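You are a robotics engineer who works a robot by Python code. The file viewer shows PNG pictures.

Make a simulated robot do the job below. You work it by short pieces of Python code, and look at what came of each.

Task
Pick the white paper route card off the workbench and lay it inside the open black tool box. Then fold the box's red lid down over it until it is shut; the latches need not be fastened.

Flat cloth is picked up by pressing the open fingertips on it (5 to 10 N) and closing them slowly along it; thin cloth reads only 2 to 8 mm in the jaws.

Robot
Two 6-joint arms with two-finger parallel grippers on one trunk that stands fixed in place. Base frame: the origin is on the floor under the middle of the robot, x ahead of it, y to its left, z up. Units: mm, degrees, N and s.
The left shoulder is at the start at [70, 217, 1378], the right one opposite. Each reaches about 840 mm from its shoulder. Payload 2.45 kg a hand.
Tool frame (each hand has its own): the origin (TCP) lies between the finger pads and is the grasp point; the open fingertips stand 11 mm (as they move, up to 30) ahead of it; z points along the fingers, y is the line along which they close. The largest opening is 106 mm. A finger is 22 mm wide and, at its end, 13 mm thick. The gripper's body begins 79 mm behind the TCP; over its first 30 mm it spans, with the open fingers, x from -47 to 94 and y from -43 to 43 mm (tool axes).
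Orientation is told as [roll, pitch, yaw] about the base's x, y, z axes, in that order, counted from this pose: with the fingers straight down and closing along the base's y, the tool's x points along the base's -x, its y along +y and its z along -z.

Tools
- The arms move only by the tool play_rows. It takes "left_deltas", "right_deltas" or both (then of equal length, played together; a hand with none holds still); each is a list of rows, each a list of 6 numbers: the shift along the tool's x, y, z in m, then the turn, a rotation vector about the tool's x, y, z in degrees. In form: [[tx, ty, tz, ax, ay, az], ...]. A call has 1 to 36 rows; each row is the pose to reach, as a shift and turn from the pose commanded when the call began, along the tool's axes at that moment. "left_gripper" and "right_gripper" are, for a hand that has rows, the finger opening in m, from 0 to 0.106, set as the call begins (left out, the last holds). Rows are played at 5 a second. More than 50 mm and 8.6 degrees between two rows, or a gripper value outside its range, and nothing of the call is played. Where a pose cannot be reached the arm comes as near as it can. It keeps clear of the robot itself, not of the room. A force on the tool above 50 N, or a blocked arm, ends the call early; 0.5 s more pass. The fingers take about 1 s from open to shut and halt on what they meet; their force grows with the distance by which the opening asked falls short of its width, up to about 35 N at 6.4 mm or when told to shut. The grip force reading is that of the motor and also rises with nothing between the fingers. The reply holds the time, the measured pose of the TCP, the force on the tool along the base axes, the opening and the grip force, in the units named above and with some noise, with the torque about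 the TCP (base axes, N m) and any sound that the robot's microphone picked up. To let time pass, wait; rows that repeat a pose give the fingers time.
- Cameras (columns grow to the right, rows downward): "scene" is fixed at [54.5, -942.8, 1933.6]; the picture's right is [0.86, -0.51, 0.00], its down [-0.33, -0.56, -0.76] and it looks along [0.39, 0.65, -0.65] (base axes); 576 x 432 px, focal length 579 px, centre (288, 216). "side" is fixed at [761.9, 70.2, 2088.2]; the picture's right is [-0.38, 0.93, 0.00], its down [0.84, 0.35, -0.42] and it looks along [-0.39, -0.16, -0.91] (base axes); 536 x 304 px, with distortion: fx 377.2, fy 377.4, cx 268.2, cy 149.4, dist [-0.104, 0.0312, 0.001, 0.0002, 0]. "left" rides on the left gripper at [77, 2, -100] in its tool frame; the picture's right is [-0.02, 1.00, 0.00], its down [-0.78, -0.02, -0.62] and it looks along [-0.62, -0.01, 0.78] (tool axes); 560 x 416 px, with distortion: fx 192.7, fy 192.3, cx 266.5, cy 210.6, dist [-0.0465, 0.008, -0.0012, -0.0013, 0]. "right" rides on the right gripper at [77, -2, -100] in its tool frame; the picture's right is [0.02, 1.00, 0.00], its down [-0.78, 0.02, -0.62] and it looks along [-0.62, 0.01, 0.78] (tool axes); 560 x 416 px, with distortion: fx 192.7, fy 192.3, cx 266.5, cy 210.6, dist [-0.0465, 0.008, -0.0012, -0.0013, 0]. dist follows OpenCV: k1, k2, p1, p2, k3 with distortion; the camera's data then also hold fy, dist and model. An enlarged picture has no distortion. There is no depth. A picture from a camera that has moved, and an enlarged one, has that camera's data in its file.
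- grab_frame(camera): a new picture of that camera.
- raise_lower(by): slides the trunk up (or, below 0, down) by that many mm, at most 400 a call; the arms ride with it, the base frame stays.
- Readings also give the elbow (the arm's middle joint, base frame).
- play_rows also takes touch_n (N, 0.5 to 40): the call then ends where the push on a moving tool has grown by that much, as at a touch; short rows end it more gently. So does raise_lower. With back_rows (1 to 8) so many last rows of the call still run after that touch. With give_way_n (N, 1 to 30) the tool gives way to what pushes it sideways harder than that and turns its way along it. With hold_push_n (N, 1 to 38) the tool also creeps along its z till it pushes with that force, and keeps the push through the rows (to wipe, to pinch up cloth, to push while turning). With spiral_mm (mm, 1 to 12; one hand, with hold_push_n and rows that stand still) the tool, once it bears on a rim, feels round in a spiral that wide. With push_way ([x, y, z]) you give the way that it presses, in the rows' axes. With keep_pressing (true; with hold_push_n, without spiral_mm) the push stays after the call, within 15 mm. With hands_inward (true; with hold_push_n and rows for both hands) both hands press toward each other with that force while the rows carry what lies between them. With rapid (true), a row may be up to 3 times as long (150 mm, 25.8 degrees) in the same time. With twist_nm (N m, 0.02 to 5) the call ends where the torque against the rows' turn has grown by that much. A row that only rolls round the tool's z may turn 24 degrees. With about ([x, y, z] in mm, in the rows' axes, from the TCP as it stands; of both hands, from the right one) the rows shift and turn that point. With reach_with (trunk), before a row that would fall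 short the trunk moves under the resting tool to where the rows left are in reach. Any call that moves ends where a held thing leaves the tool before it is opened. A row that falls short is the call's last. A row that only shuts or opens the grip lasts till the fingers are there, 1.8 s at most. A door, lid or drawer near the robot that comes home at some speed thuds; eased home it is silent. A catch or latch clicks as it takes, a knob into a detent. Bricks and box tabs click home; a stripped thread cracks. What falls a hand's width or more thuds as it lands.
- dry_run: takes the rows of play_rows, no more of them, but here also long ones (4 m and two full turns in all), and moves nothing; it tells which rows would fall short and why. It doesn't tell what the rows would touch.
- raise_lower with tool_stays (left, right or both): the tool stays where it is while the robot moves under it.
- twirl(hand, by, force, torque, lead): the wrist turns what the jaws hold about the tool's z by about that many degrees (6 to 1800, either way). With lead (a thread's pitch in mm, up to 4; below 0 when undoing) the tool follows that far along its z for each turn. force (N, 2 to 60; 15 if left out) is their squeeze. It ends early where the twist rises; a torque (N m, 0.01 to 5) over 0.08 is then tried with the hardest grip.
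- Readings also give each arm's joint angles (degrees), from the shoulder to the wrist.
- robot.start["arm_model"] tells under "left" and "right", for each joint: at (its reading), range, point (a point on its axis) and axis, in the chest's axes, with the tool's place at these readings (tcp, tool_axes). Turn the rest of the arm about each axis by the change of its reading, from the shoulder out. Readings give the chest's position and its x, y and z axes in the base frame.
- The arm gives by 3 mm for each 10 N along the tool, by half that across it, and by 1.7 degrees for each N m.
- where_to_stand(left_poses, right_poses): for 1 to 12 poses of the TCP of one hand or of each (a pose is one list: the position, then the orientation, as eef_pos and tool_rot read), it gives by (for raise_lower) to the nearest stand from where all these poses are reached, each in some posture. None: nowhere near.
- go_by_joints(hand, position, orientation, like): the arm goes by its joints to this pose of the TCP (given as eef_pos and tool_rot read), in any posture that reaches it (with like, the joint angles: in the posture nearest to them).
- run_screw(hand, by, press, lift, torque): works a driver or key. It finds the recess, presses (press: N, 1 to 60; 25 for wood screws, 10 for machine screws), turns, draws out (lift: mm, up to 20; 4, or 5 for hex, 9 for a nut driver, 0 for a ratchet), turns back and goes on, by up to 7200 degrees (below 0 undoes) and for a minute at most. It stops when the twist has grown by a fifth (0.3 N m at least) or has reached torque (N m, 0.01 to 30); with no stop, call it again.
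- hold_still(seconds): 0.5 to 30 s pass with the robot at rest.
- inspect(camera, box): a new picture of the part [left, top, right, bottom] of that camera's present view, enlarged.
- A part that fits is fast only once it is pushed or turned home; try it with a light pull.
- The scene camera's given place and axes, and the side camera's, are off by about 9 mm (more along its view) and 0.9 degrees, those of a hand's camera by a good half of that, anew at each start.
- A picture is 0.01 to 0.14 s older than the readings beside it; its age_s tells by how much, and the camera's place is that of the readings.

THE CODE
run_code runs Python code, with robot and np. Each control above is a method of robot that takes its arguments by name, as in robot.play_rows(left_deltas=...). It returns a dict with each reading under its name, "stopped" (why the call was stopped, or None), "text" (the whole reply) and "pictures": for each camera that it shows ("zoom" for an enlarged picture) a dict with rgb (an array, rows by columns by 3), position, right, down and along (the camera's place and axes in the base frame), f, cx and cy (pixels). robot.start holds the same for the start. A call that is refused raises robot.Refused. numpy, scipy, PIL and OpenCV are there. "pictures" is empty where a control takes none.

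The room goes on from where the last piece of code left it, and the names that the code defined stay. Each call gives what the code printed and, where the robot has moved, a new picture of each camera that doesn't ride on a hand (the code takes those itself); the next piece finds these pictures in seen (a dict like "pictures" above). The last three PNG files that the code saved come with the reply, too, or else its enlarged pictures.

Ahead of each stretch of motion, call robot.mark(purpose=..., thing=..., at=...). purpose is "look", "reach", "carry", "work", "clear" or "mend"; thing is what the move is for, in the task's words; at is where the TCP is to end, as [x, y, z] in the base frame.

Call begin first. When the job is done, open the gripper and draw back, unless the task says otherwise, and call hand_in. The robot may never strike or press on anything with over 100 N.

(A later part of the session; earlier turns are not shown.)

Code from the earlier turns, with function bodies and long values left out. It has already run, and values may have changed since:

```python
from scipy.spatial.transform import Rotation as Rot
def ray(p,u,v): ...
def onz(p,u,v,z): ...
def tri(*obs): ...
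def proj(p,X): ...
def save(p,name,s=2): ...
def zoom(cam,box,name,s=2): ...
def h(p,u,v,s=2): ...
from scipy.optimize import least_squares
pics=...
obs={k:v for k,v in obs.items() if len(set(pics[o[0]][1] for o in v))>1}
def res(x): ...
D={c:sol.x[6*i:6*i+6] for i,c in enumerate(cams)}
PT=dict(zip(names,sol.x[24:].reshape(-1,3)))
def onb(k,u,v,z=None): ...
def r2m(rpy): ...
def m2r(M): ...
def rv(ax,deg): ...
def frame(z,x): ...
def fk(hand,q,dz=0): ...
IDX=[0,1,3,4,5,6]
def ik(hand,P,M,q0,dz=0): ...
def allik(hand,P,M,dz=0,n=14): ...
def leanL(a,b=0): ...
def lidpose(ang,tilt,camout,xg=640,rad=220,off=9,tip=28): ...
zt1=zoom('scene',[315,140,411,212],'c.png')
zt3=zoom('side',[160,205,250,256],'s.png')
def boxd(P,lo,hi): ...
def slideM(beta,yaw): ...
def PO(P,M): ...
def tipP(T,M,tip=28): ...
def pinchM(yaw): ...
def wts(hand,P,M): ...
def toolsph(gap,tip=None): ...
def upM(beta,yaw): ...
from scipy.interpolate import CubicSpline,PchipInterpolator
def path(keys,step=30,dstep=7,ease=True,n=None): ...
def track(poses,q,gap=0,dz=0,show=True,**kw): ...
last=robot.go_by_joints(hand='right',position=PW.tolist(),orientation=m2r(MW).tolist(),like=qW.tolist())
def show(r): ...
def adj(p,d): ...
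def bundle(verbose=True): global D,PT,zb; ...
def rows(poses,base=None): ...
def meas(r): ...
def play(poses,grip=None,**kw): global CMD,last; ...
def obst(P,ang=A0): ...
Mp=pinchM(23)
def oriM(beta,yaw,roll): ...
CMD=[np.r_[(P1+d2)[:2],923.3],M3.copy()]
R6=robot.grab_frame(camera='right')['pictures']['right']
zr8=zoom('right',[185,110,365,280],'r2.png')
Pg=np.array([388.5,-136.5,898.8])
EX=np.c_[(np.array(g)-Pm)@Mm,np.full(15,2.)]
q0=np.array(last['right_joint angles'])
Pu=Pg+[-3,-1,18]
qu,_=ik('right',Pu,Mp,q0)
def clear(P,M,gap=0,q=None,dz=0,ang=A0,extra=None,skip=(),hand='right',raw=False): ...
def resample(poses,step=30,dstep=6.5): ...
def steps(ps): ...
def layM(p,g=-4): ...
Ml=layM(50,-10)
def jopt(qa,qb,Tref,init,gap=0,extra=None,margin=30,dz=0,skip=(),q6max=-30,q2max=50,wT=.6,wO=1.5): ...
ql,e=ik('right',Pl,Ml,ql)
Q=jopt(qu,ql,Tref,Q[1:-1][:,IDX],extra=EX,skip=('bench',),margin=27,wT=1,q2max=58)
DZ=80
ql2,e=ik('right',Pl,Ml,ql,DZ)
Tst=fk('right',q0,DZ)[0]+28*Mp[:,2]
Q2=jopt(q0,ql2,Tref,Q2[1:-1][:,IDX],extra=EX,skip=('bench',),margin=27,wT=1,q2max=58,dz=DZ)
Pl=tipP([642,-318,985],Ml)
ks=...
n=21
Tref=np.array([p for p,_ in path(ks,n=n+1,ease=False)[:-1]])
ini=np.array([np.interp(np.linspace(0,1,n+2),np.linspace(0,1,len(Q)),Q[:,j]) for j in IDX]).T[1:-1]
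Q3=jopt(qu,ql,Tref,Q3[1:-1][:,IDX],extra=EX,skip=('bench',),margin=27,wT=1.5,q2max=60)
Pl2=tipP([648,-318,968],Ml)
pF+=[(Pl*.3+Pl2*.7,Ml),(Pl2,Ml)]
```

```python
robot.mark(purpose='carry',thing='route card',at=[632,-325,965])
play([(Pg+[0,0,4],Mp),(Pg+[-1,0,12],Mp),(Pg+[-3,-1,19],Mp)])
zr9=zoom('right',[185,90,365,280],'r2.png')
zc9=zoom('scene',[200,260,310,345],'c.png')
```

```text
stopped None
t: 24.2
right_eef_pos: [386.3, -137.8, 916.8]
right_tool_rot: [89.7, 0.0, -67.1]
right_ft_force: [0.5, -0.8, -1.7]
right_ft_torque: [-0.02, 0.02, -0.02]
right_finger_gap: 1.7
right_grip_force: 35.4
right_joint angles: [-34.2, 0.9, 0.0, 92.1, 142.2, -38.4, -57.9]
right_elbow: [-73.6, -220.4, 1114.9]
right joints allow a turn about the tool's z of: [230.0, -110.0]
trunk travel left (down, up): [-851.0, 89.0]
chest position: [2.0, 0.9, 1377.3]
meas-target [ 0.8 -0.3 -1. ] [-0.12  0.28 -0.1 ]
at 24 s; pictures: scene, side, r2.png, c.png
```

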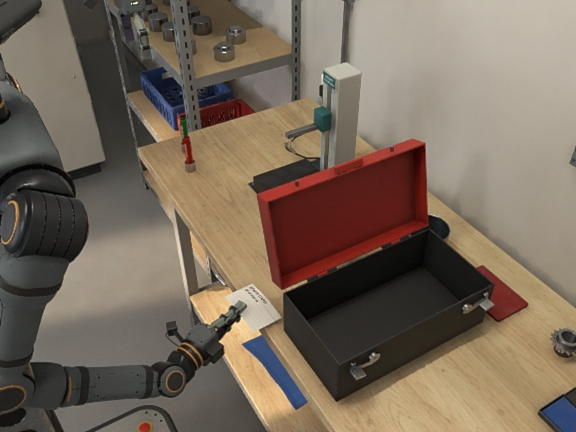

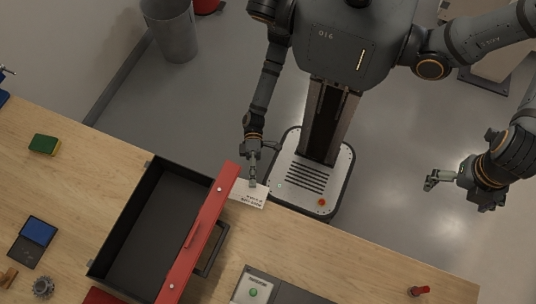

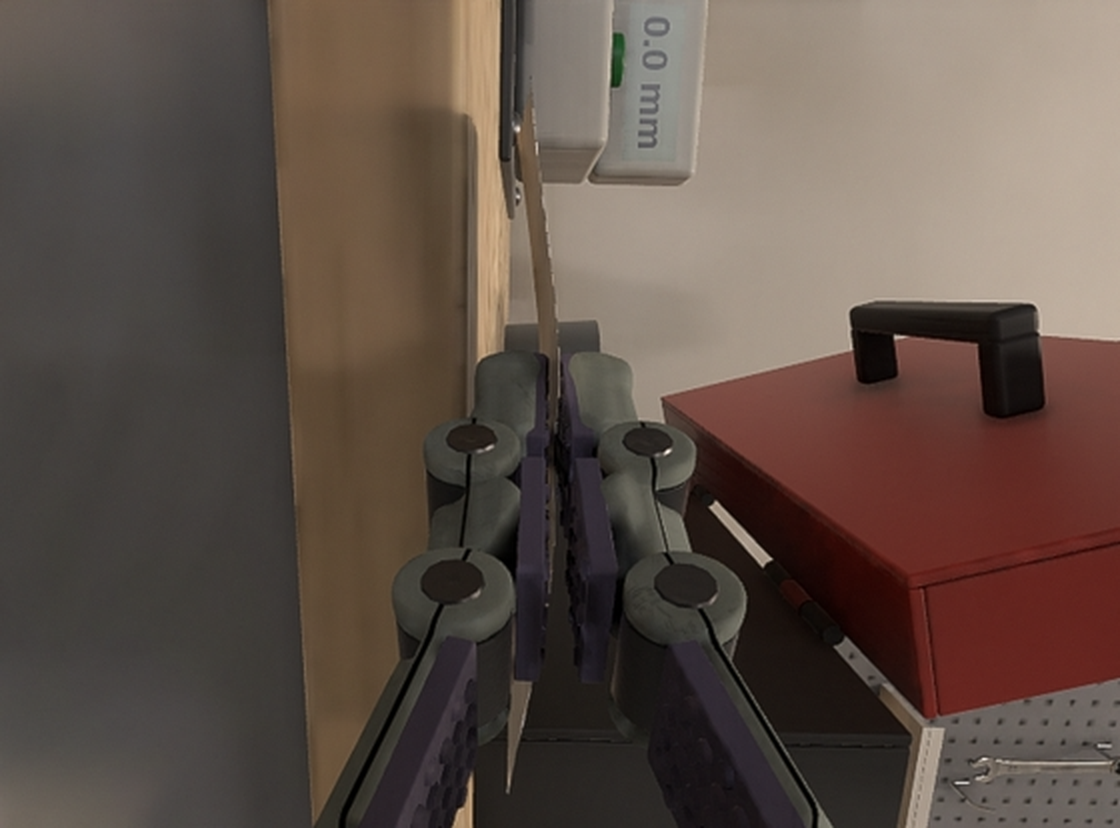

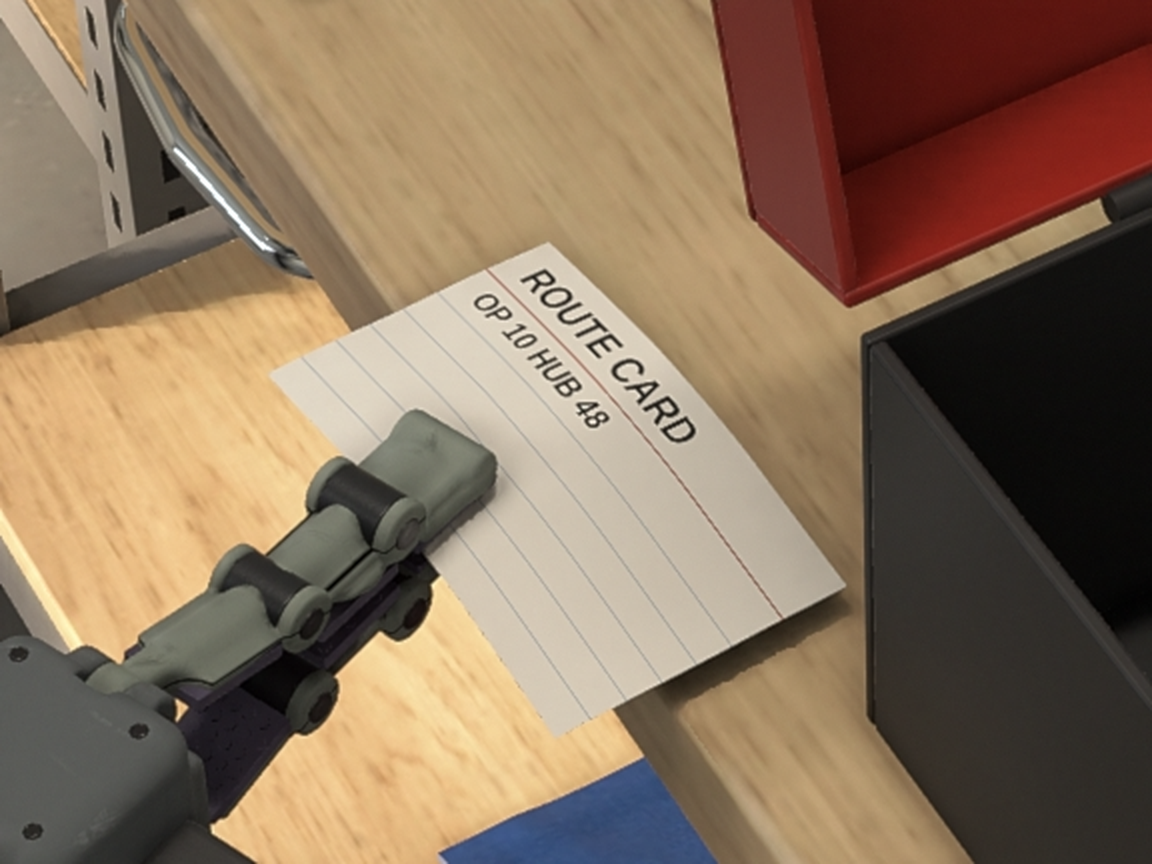

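```python
pG=path([tuple(CMD)]+pF[2:-2]+[pF[-1]],step=25,dstep=6.5);steps(pG)
print(min(clear(P,M,0,extra=EX,skip=('bench',))[1] for P,M in pG))
t=robot.dry_run(right_deltas=rows(pG))['text'];print(t);assert 'every row' in t
play(pG)
R8=robot.grab_frame(camera='right')['pictures']['right'];save(R8,'r.png')
zs10=zoom('side',[80,160,240,304],'s.png')
zc10=zoom('scene',[270,200,510,400],'c.png')
```

```text
[(11, 3.1), (20, 5.3), (24, 6.2), (24, 6.0), (24, 6.1), (24, 6.2), (24, 6.0), (24, 5.5), (24, 4.7), (24, 4.2), (24, 4.1), (24, 4.6), (24, 5.2), (24, 5.7), (24, 6.1), (23, 6.2), (22, 6.2), (20, 6.2), (19, 6.2), (19, 6.2), (19, 6.2), (19, 6.2), (20, 6.2), (18, 6.2), (15, 6.3), (17, 2.2), (10, 0.2)]
25.2
every row is in reach
stopped None
t: 30.1
right_eef_pos: [632.1, -325.7, 988.7]
right_tool_rot: [41.6, 14.3, -83.2]
right_ft_force: [0.7, 0.1, -0.1]
right_ft_torque: [0.01, -0.04, -0.02]
right_finger_gap: 1.7
right_grip_force: 35.2
right_joint angles: [15.2, 26.5, 0.0, 81.8, 46.5, -59.0, 80.6]
right_elbow: [168.1, -352.7, 1130.5]
right joints allow a turn about the tool's z of: [90.0, -250.0]
trunk travel left (down, up): [-851.0, 89.0]
chest position: [3.6, -0.1, 1376.9]
meas-target [ 2.  -0.4  0.4] [-0.14 -0.03  0.32]
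at 30 s; pictures: scene, side, r.png, s.png, c.png
```

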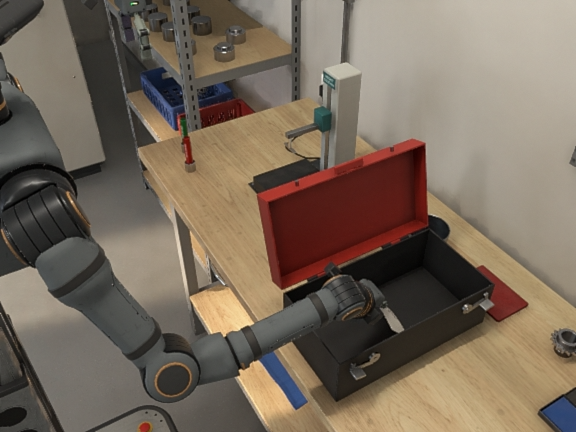

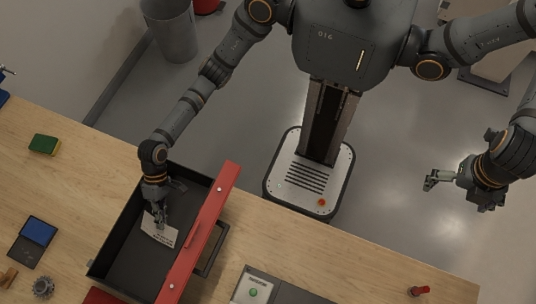

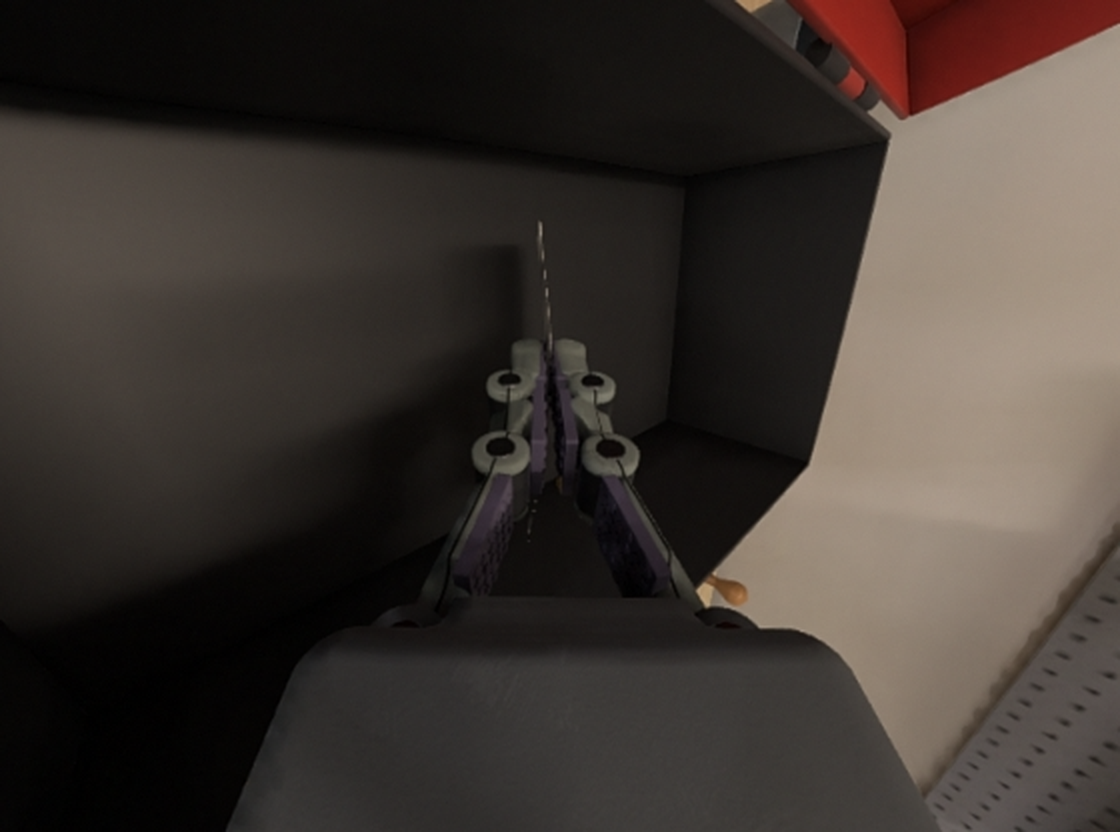

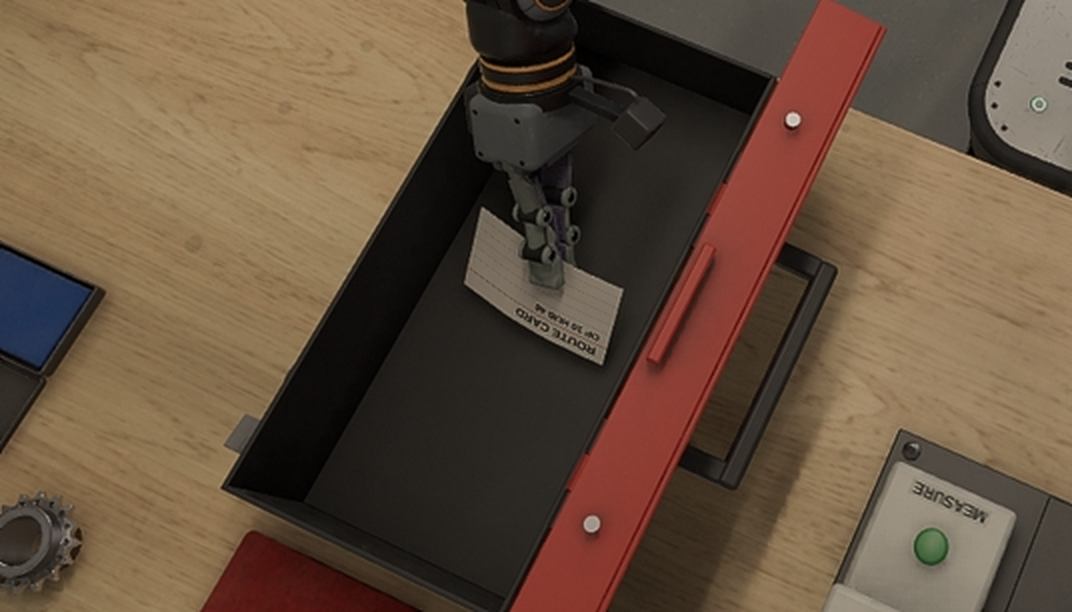

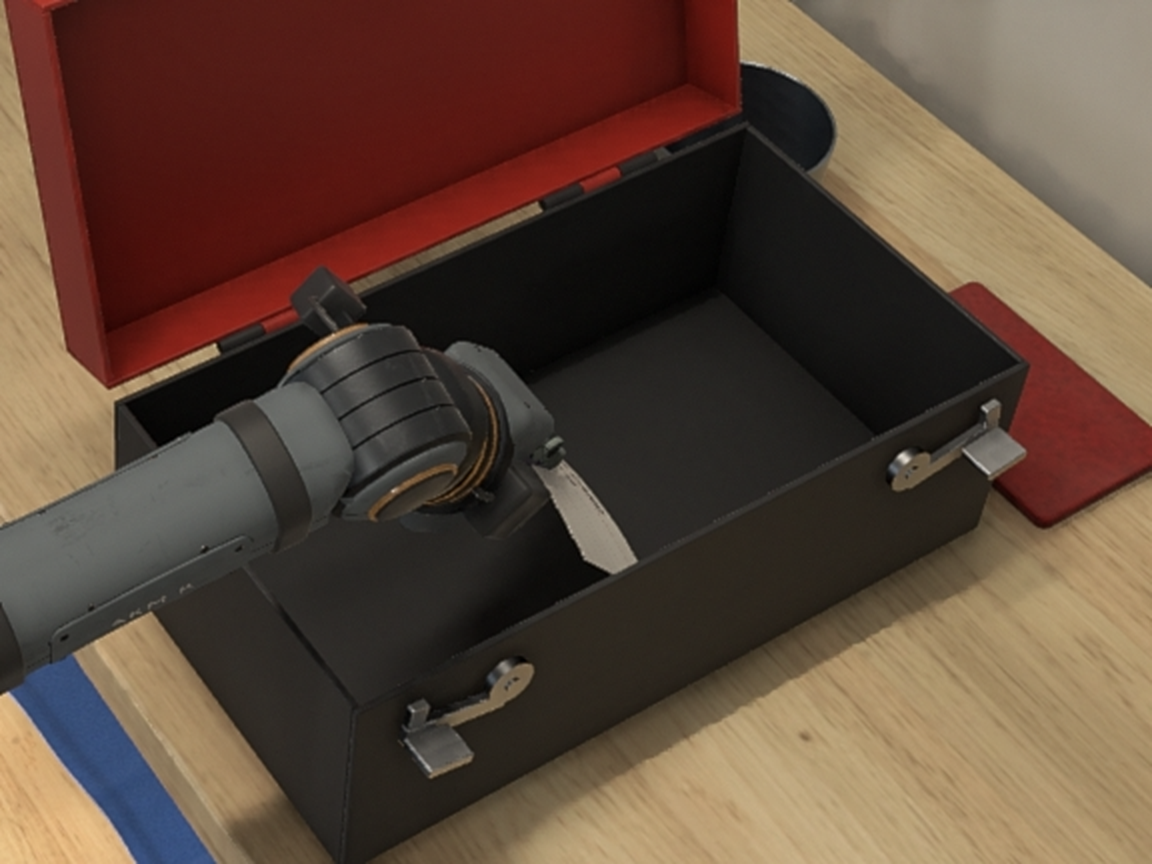

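```python
zh1=zoom('right',[365,0,465,75],'r.png')
zh2=zoom('left',[5,235,115,317],'l.png')
zh3=zoom('scene',[365,195,461,267],'c.png')
```

```text
at 30 s; pictures: r.png, l.png, c.png
```

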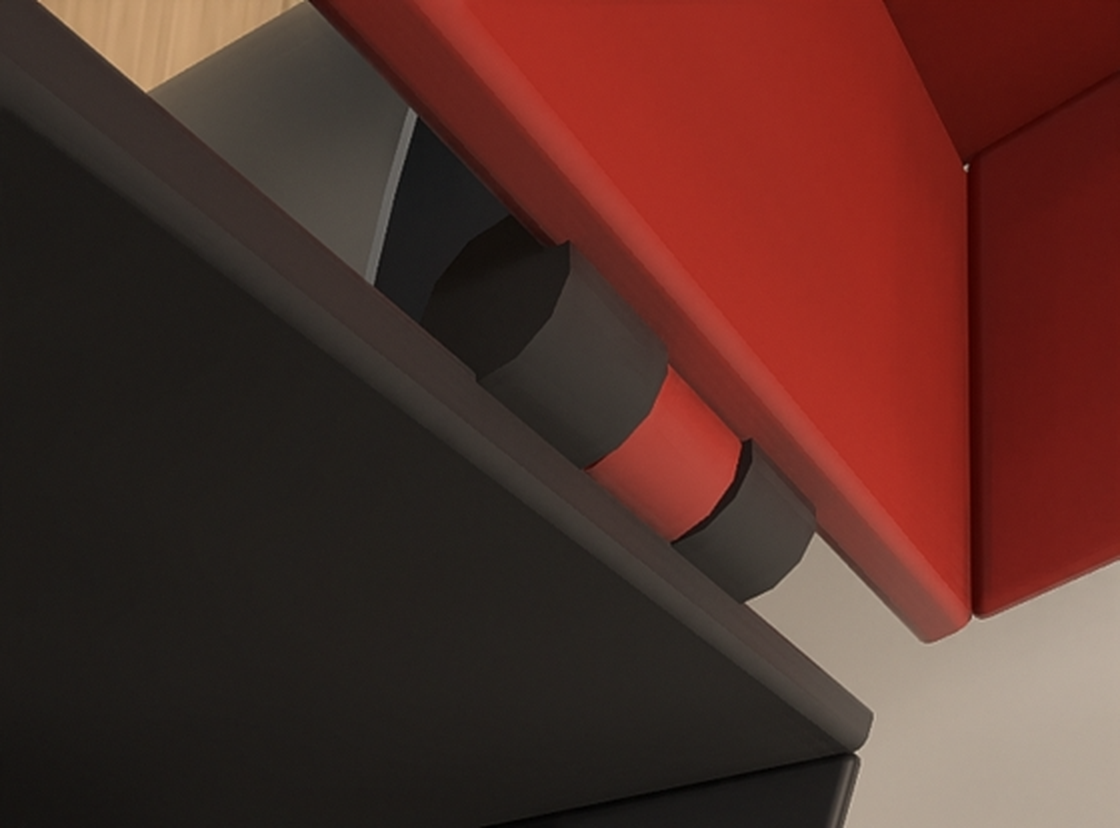

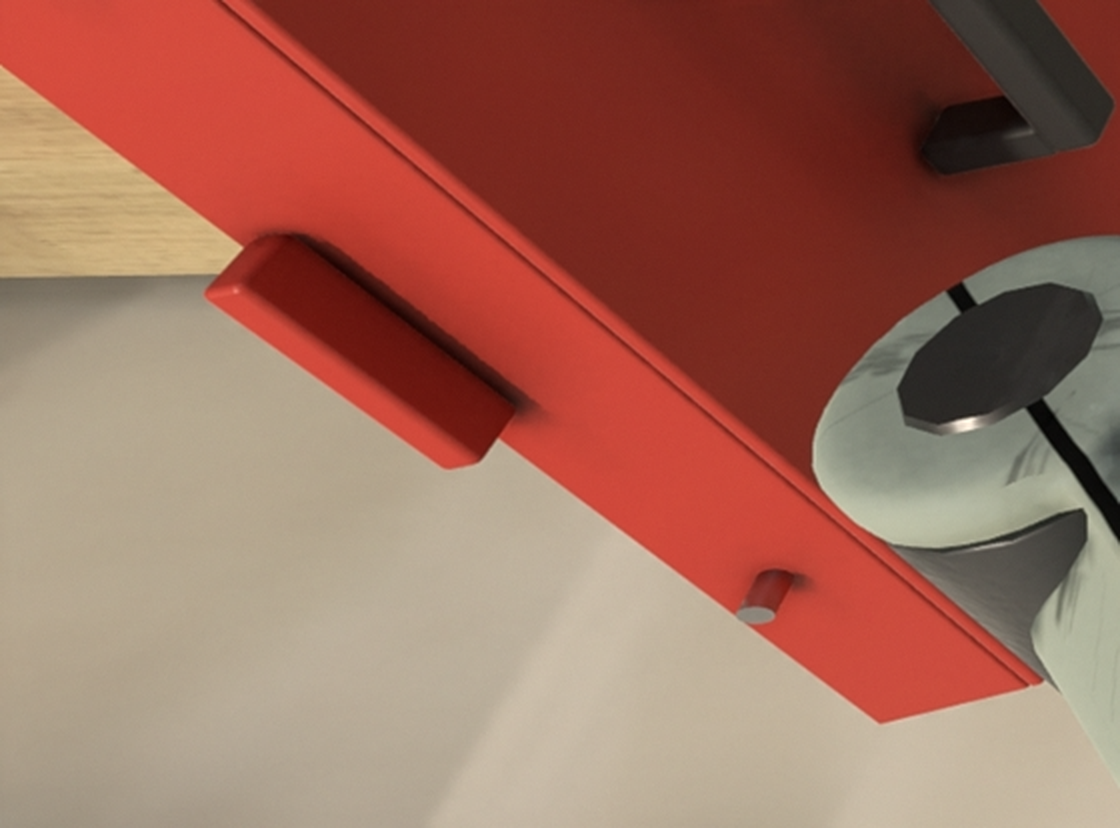

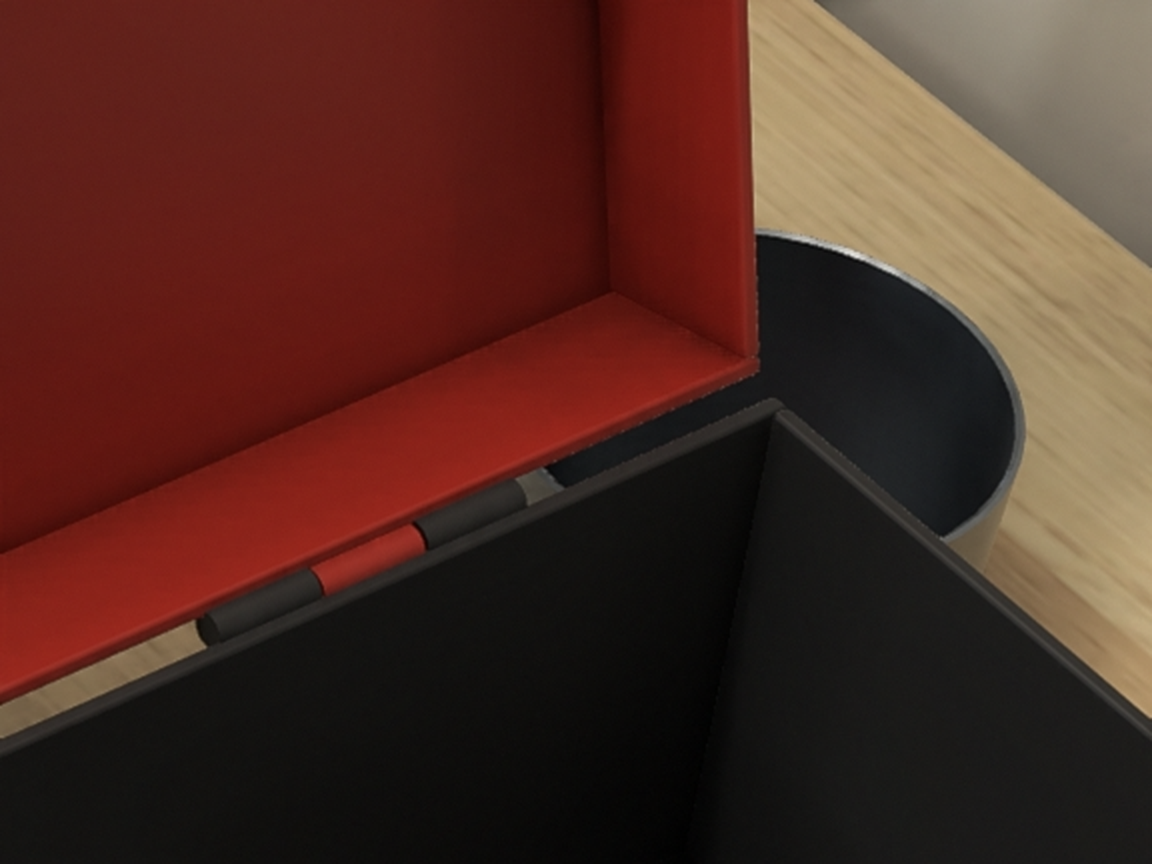

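```python
pics.update({'zh1':(zh1,'R'),'zh2':(zh2,'L'),'zh3':(zh3,'C'),'zt1':(zt1,'C'),'zt3':(zt3,'S'),'R8':(R8,'R'),'R6':(R6,'R'),'zr8':(zr8,'R')})
for k in ('hingeRedN_a','hingeRedN_b','hingeRedF_a','hingeRedF_b','handleN','handleF'):obs.pop(k)
obs['hingeF']=[('zh1',496,298),('zh3',208,632)]
obs['rimFL']+=[('zh1',876,714),('zh3',775,397)]
obs['lidBotFarInner']=[('zh1',927,646),('zh3',758,373),('zr2',460,587)]
obs['rimFR'].append(('R8',808,466))
obs['tabN']=[('zh2',222,293),('zt1',239,327),('zt3',477,172)]
obs['tabF']=[('zh2',462,467),('zt1',569,207),('zt3',307,507)]
obs['lidTopNearOuter'].append(('R6',1026,329));obs['lidTopNearInner'].append(('R6',1020,393))
obs['lidBotNearOuter'].append(('zr8',957,450));obs['lidBotNearInner'].append(('zr8',977,595))
obs['boxBotNL'].append(('R5',847,481));obs['boxBotNL'].append(('R4',845,637))
obs['knot2']+=[('R3',168,438),('R4',237,346),('R5',308,253)];obs['knot3']+=[('R3',170,266),('R4',230,207)]
bundle(False)
for n in PT:
    if n[:3] in('rim','lid','tab','hin','pin','box'):print(n,PT[n].round(1))
```

```text
{'L': array([ 7.58, -3.09, -5.5 ,  0.2 ,  0.19,  0.12]), 'R': array([-7.41,  4.58, -7.98, -0.12,  0.21, -0.08]), 'S': array([-2.95, -0.66, -6.  ,  0.01,  0.26, -0.49]), 'C': array([ 2.81, -2.44, -2.19,  0.27, -0.57,  0.01])} maxres 2.3925113240677085 zb 900.3532368293354
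boxBotNL [ 459.3 -224.3  900.5]
boxBotNR [ 460.9 -433.9  900.4]
rimNR [ 459.6 -433.3 1024.6]
rimNL [ 459.9 -224.8 1024.3]
rimFR [ 859.4 -434.2 1024.4]
rimFL [ 860.9 -224.2 1024.8]
lidTopNearOuter [ 460.4 -122.7 1219.5]
lidTopFarInner [ 859.8 -164.8 1230.2]
lidTopFarOuter [ 859.6 -124.2 1220.1]
lidBotNearInner [ 459.9 -219.1 1028.7]
lidBotNearOuter [ 459.7 -177.1 1016.6]
lidBotFarInner [ 860.5 -219.1 1027.6]
pinN [ 540.1 -145.5 1237.1]
pinF [ 781.1 -145.7 1236.8]
tabN [ 626.2 -153.8 1244.3]
tabF [ 695.4 -154.2 1244.4]
lidTopNearInner [ 459.8 -165.1 1229.5]
hingeF [ 724.2 -220.5 1023.9]
at 30 s; pictures: none, as the robot has not moved
```

```python
HY,HZ,A0=-220.7,1024.3,105.
def ax(ang):
    a=np.radians(ang);return np.array([0,-np.cos(a),np.sin(a)]),np.array([0,np.sin(a),np.cos(a)])
def lidpose(ang,tang,tilt,rad=216,off=7.5,xg=645):
    er,en=ax(ang);et,_=ax(tang);t=np.radians(tilt)
    M=frame(-et*np.cos(t)+np.array([np.sin(t),0,0]),-et-[1,0,0])
    return np.array([xg,HY,HZ])+rad*er+off*en-M@[10.5,0,28.5],M
for ta0,t0_,t1_ in((105,42,44),(98,42,44),(93,42,44),(90,42,44)):
    ps=[lidpose(105,ta0,t0_),lidpose(105,ta0,t0_,rad=245),lidpose(80,80,t0_),lidpose(55,55,t0_),lidpose(25,25,t1_),lidpose(0,3,t1_),lidpose(0,3,t1_,rad=245,xg=620)]
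    print(ta0,'all',robot.where_to_stand(right_poses=[PO(*p) for p in ps])['by'],[wts('right',*p) for p in ps])
    for dz in(-100,-130,-160):
        q=np.array([54,-15,0,99,-20,-105,-10.]);o=[]
        for P,M in ps:
            q,e=ik('right',P,M,q,dz);o.append(str(q[IDX].round(0).astype(int).tolist())+('!%d'%e if e>1 else ''))
        print('   ',dz,' '.join(o))
```

```text
105 all None [None, None, 0.0, 0.0, -100.0, -300.0, -300.0]
    -100 [54, -22, 98, -35, -108, -17] [59, -23, 95, -35, -110, -16] [57, 14, 99, 23, -112, 12] [46, 44, 89, 69, -88, 23] [31, 52, 65, 109, -70, 6] [53, 41, 11, 113, -87, -20] [51, 44, 11, 115, -91, -20]!3
    -130 [60, -21, 95, -34, -111, -16] [65, -21, 92, -34, -113, -16] [62, 13, 96, 22, -115, 12] [51, 42, 87, 67, -92, 24] [34, 53, 66, 108, -72, 9] [41, 43, 32, 120, -82, -9] [41, 47, 28, 122, -86, -11]
    -160 [65, -20, 92, -32, -113, -16] [70, -20, 88, -32, -115, -15] [66, 13, 93, 22, -115, 11]!8 [57, 40, 85, 65, -96, 24] [37, 54, 67, 106, -73, 13] [38, 46, 40, 122, -79, -3] [37, 49, 37, 125, -83, -5]
98 all None [-100.0, -100.0, 0.0, 0.0, -100.0, -300.0, -300.0]
    -100 [55, -18, 99, -25, -111, -11] [60, -18, 96, -25, -113, -10] [57, 14, 99, 23, -112, 12] [46, 44, 89, 69, -88, 23] [31, 52, 65, 109, -70, 6] [53, 41, 11, 113, -87, -20] [51, 44, 11, 115, -91, -20]!3
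    -130 [61, -17, 96, -24, -114, -10] [65, -17, 92, -24, -115, -9]!2 [62, 13, 96, 22, -115, 12] [51, 42, 87, 67, -92, 24] [34, 53, 66, 108, -72, 9] [41, 43, 32, 120, -82, -9] [41, 47, 28, 122, -86, -11]
    -160 [66, -16, 93, -23, -115, -9]!4 [70, -17, 88, -24, -115, -8]!11 [66, 13, 93, 22, -115, 11]!8 [57, 40, 85, 65, -96, 24] [37, 54, 67, 106, -73, 13] [38, 46, 40, 122, -79, -3] [37, 49, 37, 125, -83, -5]
93 all None [-100.0, -100.0, 0.0, 0.0, -100.0, -300.0, -300.0]
    -100 [56, -14, 99, -18, -113, -5] [61, -15, 96, -18, -115, -5] [57, 14, 99, 23, -112, 12] [46, 44, 89, 69, -88, 23] [31, 52, 65, 109, -70, 6] [53, 41, 11, 113, -87, -20] [51, 44, 11, 115, -91, -20]!3
    -130 [61, -14, 97, -17, -115, -5] [65, -15, 93, -18, -115, -4]!8 [62, 13, 96, 22, -115, 12] [51, 42, 87, 67, -92, 24] [34, 53, 66, 108, -72, 9] [41, 43, 32, 120, -82, -9] [41, 47, 28, 122, -86, -11]
    -160 [65, -13, 93, -17, -115, -4]!10 [70, -14, 89, -17, -115, -3]!16 [66, 13, 93, 22, -115, 11]!8 [57, 40, 85, 65, -96, 24] [37, 54, 67, 106, -73, 13] [38, 46, 40, 122, -79, -3] [37, 49, 37, 125, -83, -5]
90 all None [0.0, 0.0, 0.0, 0.0, -100.0, -300.0, -300.0]
    -100 [56, -12, 100, -13, -113, -2] [60, -13, 97, -14, -115, -2]!1 [57, 14, 99, 23, -112, 12] [46, 44, 89, 69, -88, 23] [31, 52, 65, 109, -70, 6] [53, 41, 11, 113, -87, -20] [51, 44, 11, 115, -91, -20]!3
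    -130 [61, -12, 97, -13, -115, -2]!3 [65, -13, 93, -14, -115, -1]!10 [62, 13, 96, 22, -115, 12] [51, 42, 87, 67, -92, 24] [34, 53, 66, 108, -72, 9] [41, 43, 32, 120, -82, -9] [41, 47, 28, 122, -86, -11]
    -160 [65, -12, 93, -12, -115, -1]!12 [70, -12, 89, -13, -115, 0]!18 [66, 13, 93, 22, -115, 11]!8 [57, 40, 85, 65, -96, 24] [37, 54, 67, 106, -73, 13] [38, 46, 40, 122, -79, -3] [37, 49, 37, 125, -83, -5]
at 30 s; pictures: scene, side
```

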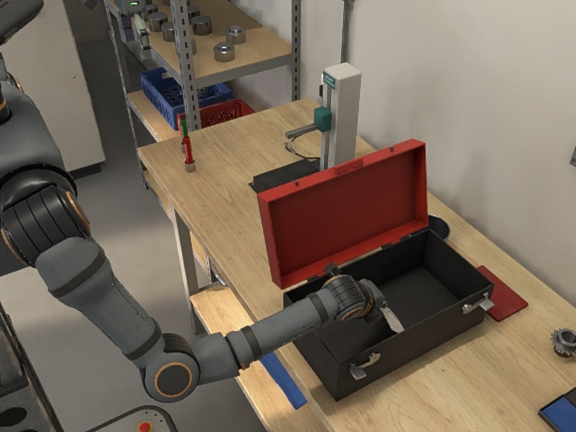

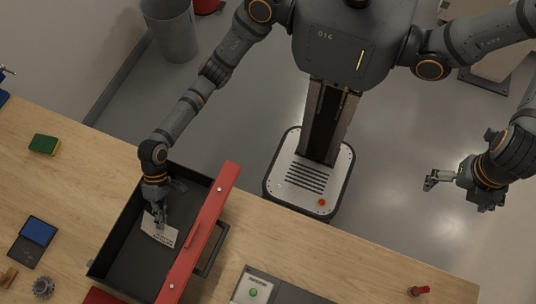

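```python
Pc=CMD[0].copy();Pd=Pc+[4,0,-25]
play([(Pc+(Pd-Pc)*f,Ml) for f in(.2,.5,.76,.92,1)])
zr11=zoom('right',[185,90,365,280],'r2.png')
hd=np.array([np.cos(np.radians(-6)),np.sin(np.radians(-6)),0])
Pb=Pd-42*hd+[0,0,10]
robot.mark(purpose='clear',thing='route card',at=Pb.round().tolist())
pH=[(Pd,Ml),(Pd,Ml)]+[(Pd-42*hd*f+[0,0,10*f*f],Ml) for f in(.08,.24,.44,.66,.86,1)]
print([clear(P,M,24) for P,M in pH])
play(pH,grip=24)
R9=robot.grab_frame(camera='right')['pictures']['right'];save(R9,'r.png')
zs11=zoom('side',[80,160,240,304],'s.png')
```

```text
stopped None
t: 31.6
right_eef_pos: [634.3, -323.8, 962.8]
right_tool_rot: [41.4, 14.4, -83.6]
right_ft_force: [-0.1, -0.6, 0.2]
right_ft_torque: [-0.05, -0.06, 0.04]
right_finger_gap: 1.7
right_grip_force: 34.9
right_joint angles: [15.8, 24.3, 0.0, 77.2, 45.8, -55.9, 77.7]
right_elbow: [174.9, -338.4, 1124.2]
right joints allow a turn about the tool's z of: [90.0, -250.0]
trunk travel left (down, up): [-851.0, 89.0]
chest position: [3.5, 0.0, 1376.9]
meas-target [ 0.2  1.5 -0.5] [-0.06  0.18 -0.03]
[('wallR', 28.2), ('wallR', 28.2), ('wallR', 28.5), ('bench', 29.3), ('bench', 30.6), ('wallN', 28.4), ('wallN', 22.0), ('wallN', 18.3)]
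stopped None
t: 34.1
right_eef_pos: [591.9, -320.7, 972.7]
right_tool_rot: [41.4, 14.3, -83.6]
right_ft_force: [0.5, -0.4, 0.8]
right_ft_torque: [0.02, -0.04, 0.01]
right_finger_gap: 23.5
right_grip_force: 0.1
right_joint angles: [6.3, 29.0, 0.0, 89.8, 47.1, -56.0, 84.4]
right_elbow: [128.7, -362.4, 1125.6]
right joints allow a turn about the tool's z of: [80.0, -250.0]
trunk travel left (down, up): [-851.0, 89.0]
chest position: [2.9, -0.2, 1378.4]
meas-target [-0.5  0.2 -0.6] [-0.16  0.16 -0.03]
at 34 s; pictures: scene, side, r2.png, r.png, s.png
```

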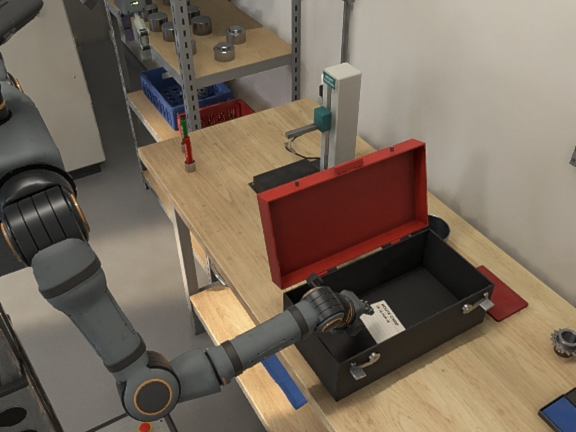

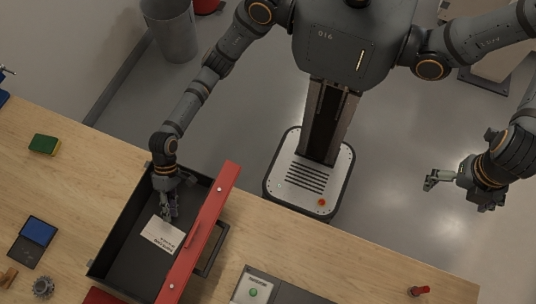

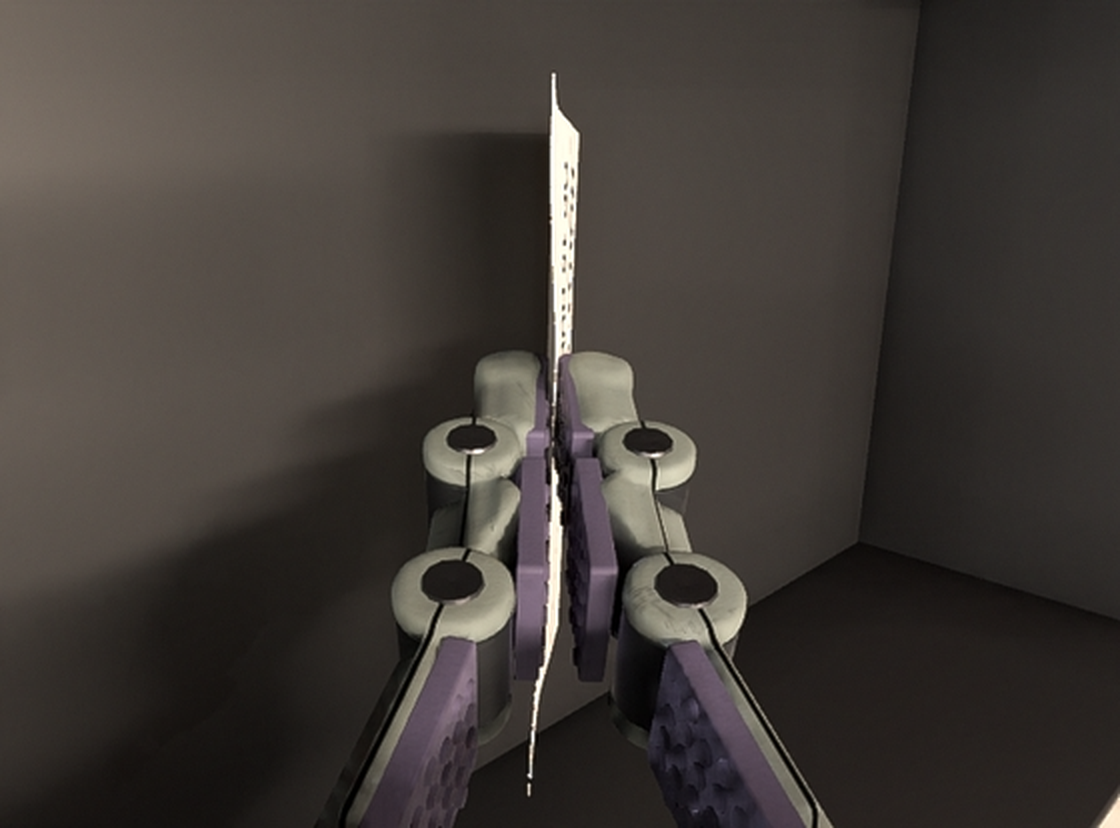

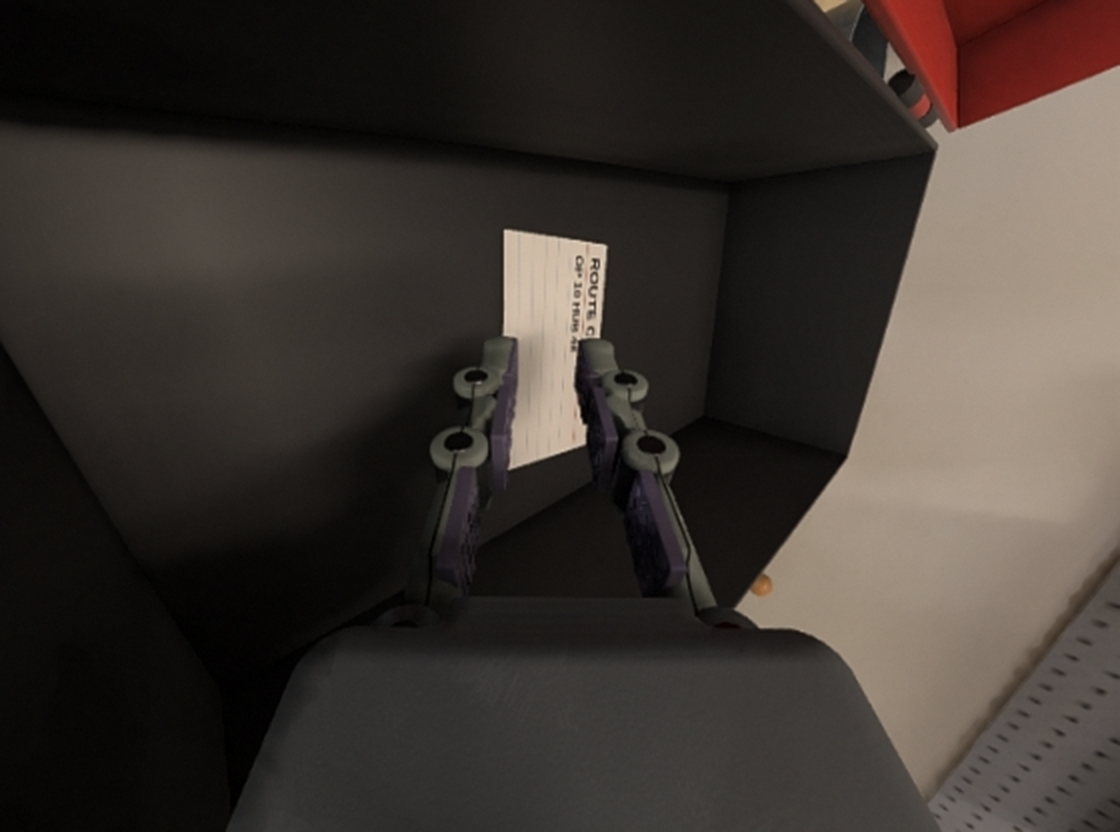

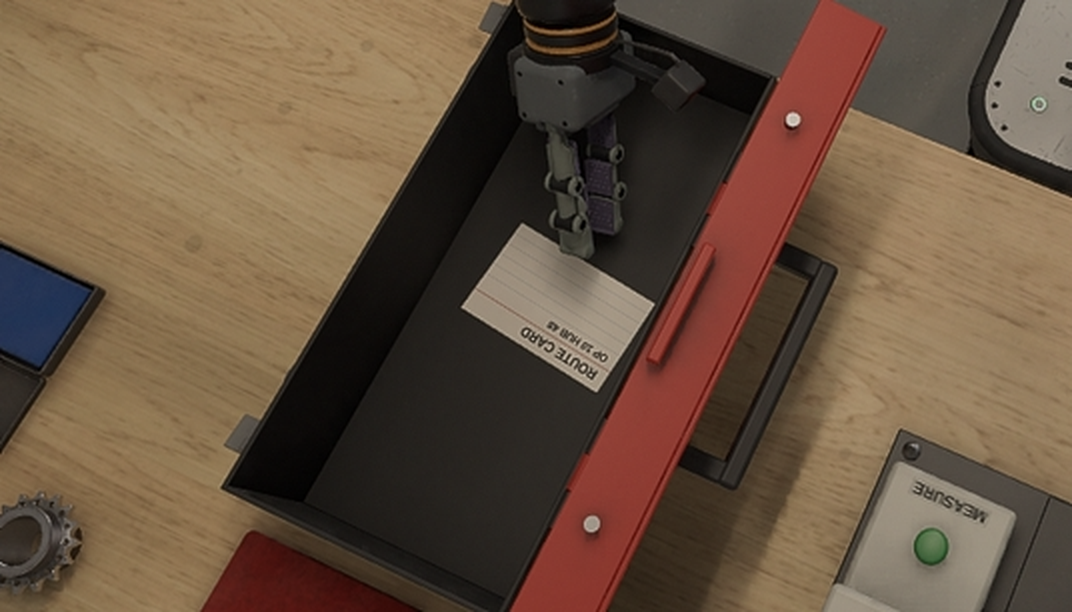

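```python
_ob2=obst
def obst(P,ang=None):
    ang=A0 if ang is None else ang
    o=_ob2(P,ang);er,en=ax(ang);Q=P-[0,HY,HZ];Lc=np.stack([Q[:,0],Q@er,Q@en],1)
    o['lid']=boxd(Lc,[460,4,0],[861,213,45]);o['tab']=boxd(Lc,[625,213,3.5],[696,230.5,11.5]);o['pin']=boxd(Lc,[536,213,13],[545,226,22]);return o
def lp(ang,tang,tilt,rad=216,off=7.5,xg=641): return lidpose(ang,tang,tilt,rad,off,xg)
Pa,Ma=lp(105,90,45,rad=254,off=-1,xg=632)
q0=np.array(last['right_joint angles'])
def slerp(A,B,f): return Rot.from_rotvec(Rot.from_matrix(B@A.T).as_rotvec()*f).as_matrix()@A
ks=[tuple(CMD),(CMD[0]+[6,8,90],slerp(Ml,Ma,.15)),(np.array([604,-272,1175.]),slerp(Ml,Ma,.55)),(np.array([612,-215,1265.]),slerp(Ml,Ma,.88)),(Pa,Ma)]
pI=path(ks,step=34,dstep=7)
qa=track(pI,q0,24);steps(pI);print(robot.dry_run(right_deltas=rows(pI))['text'])
def arc(ang):
    tang=float(PchipInterpolator([0,20,45,70,88,105],[8,23,45,69,83,93])(ang));tilt=float(np.interp(ang,[0,40,105],[48,46,45]))
    d=np.radians(tang-ang);rad=216+(15*np.sin(d) if d>0 else 5*np.sin(d))
    return lp(ang,tang,tilt,rad=rad)
q=qa
for ang in (105,100,95,88,80,70,60,45,30,20,10,5,0):
    P,M=arc(ang);q,e=ik('right',P,M,q,-100);s=toolsph(14);C=P+s[20:,:3]@M.T
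    print(ang,P.round(0),q[IDX].round(0),round(e,1),clear(P,M,14,q,-100,ang=ang,skip=('tab',)),'body',min((v-s[20:,3]).min() for v in obst(C,ang).values()).round(1))
print(robot.where_to_stand(right_poses=[PO(*arc(a)) for a in(105,90,70,45,20,8,0)]+[PO(Pa,Ma)])['by'])
```

```text
[ 593. -320.  989.] [  7.  30.  91.  47. -58.  84.] err 0.0 ('wallN', 31.2)
   [ 595. -318. 1017.] [  8.  31.  95.  46. -62.  84.] err 0.0 ('lid', 42.7)
   [ 597. -315. 1049.] [ 10.  32.  98.  44. -67.  82.] err 0.0 ('lid', 45.4)
   [ 599. -310. 1078.] [ 13.  32. 102.  42. -72.  79.] err 0.0 ('lid', 46.1)
   [ 600. -304. 1101.] [ 15.  31. 104.  40. -76.  75.] err 0.0 ('lid', 44.8)
   [ 601. -297. 1120.] [ 17.  30. 106.  37. -81.  70.] err 0.0 ('lid', 42.7)
   [ 602. -290. 1137.] [ 20.  28. 107.  34. -84.  64.] err 0.0 ('lid', 40.5)
   [ 603. -282. 1154.] [ 22.  25. 109.  31. -88.  58.] err 0.0 ('lid', 38.6)
   [ 604. -274. 1171.] [ 24.  22. 110.  27. -92.  52.] err 0.0 ('lid', 37.5)
   [ 605. -266. 1189.] [ 26.  19. 111.  24. -95.  45.] err 0.0 ('lid', 37.3)
   [ 606. -257. 1207.] [ 29.  16. 112.  20. -99.  37.] err 0.0 ('lid', 37.5)
   [ 608. -246. 1226.] [  32.   12.  112.   15. -102.   30.] err 0.0 ('lid', 38.3)
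   [ 610. -233. 1245.] [  34.    7.  112.    9. -104.   21.] err 0.0 ('lid', 38.6)
   [ 612. -216. 1265.] [  37.    1.  112.    2. -106.   12.] err 0.0 ('lid', 30.4)
   [ 615. -189. 1282.] [  40.   -7.  111.   -7. -107.    3.] err 0.0 ('tab', 17.2)
   [ 618. -168. 1292.] [  41.  -13.  110.  -13. -106.   -3.] err 0.0 ('tab', 23.4)
   [ 619. -156. 1297.] [  42.  -16.  110.  -17. -106.   -6.] err 0.0 ('tab', 31.0)
[(16, 2.3), (27, 3.9), (32, 5.3), (30, 6.5), (24, 6.6), (20, 6.6), (19, 6.6), (18, 6.6), (19, 6.6), (20, 6.6), (21, 6.6), (22, 6.6), (23, 6.6), (26, 6.6), (32, 6.0), (24, 3.7), (13, 1.9)]
every row is in reach
105 [ 628. -156. 1258.] [  53.  -16.  103.  -19. -111.   -7.] 0.0 ('lid', 4.5) body 24.2
100 [ 628. -176. 1262.] [  54.  -10.  104.  -11. -113.   -3.] 0.0 ('lid', 5.0) body 24.5
95 [ 628. -196. 1266.] [  54.   -3.  104.   -1. -113.    2.] 0.0 ('lid', 5.4) body 24.7
88 [ 628. -224. 1267.] [  54.    6.  104.   12. -113.    9.] 0.0 ('lid', 5.9) body 24.9
80 [ 628. -257. 1265.] [  53.   17.  103.   28. -109.   16.] 0.0 ('lid', 5.9) body 24.9
70 [ 628. -297. 1255.] [  49.   31.  101.   46. -100.   24.] 0.0 ('lid', 5.7) body 24.7
60 [ 628. -336. 1239.] [ 44.  43.  97.  63. -87.  27.] 0.0 ('lid', 5.6) body 24.3
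45 [ 628. -387. 1202.] [ 34.  55.  87.  87. -71.  22.] 0.0 ('lid', 5.5) body 23.8
30 [ 628. -428. 1153.] [ 27.  57.  76. 106. -64.  11.] 0.0 ('lid', 5.5) body 22.6
20 [ 627. -447. 1116.] [ 26.  54.  66. 115. -65.   3.] 0.0 ('lid', 5.6) body 21.7
10 [ 627. -460. 1077.] [ 27.  50.  56. 121. -68.  -4.] 0.0 ('lid', 5.6) body 20.9
5 [ 627. -463. 1056.] [ 29.  47.  49. 123. -70.  -7.] 0.0 ('lid', 5.6) body 20.5
0 [ 627. -465. 1036.] [ 31.  45.  42. 124. -73. -11.] 0.0 ('latch', 3.3) body 3.3
None
at 34 s; pictures: scene, side
```

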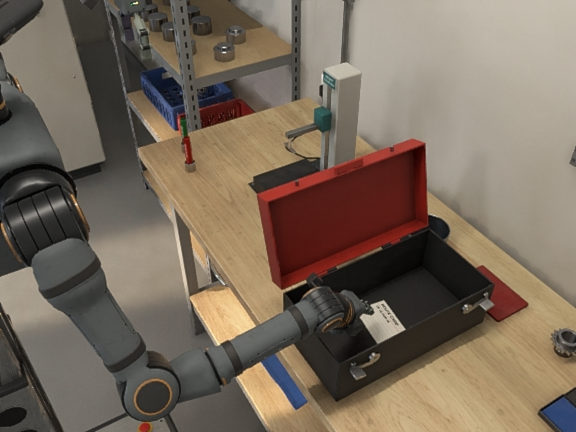

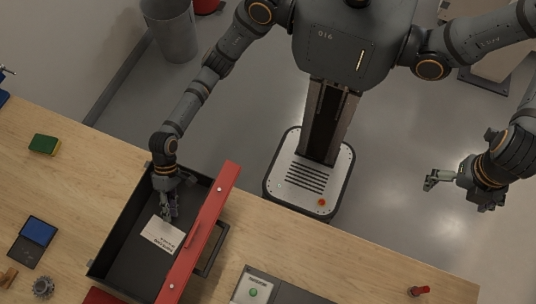

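```python
def T2(*o): return tri(*[h(adj(pics[k][0],D[pics[k][1]]),u,v) for k,u,v in o])
print('plate outer near',T2(('zc2',469,627),('zr2',147,151),('zs2',132,118)))
print('plate outer far',T2(('zc2',514,606),('zr2',149,184),('zs2',109,166)))
print('hook top',T2(('zc2',459,558),('zr2',180,176)))
print('pivot',T2(('zc2',555,535),('zr2',179,238)))
print([(a,wts('right',*arc(a))) for a in(105,95,90,80,70,45,20,8,0)],wts('right',Pa,Ma))
print(robot.dry_run(right_deltas=rows(pI+[arc(a) for a in np.linspace(105,0,16)]))['text'])
```

```text
plate outer near (array([ 481.8, -460. ,  998.4]), [0.4, 0.4, 0.7])
plate outer far (array([ 504.5, -460. ,  996.3]), [0.5, 0.4, 0.7])
hook top (array([ 489.7, -438.5, 1015.2]), [0.3, 0.3])
pivot (array([ 538.9, -443.1, 1002.6]), [0.0, 0.0])
[(105, -100.0), (95, 0.0), (90, 0.0), (80, 0.0), (70, 0.0), (45, 0.0), (20, -200.0), (8, -200.0), (0, -300.0)] 0.0
right hand would fall short: row 18, 33 (row 18: the arm would meet the robot's body; short by 37.0 mm and 3.0 degrees; the last pose is in reach with the trunk moved by -50.0 mm; with reach_with the robot looks for a place from which the rows are in reach)
at 34 s; pictures: scene, side
```

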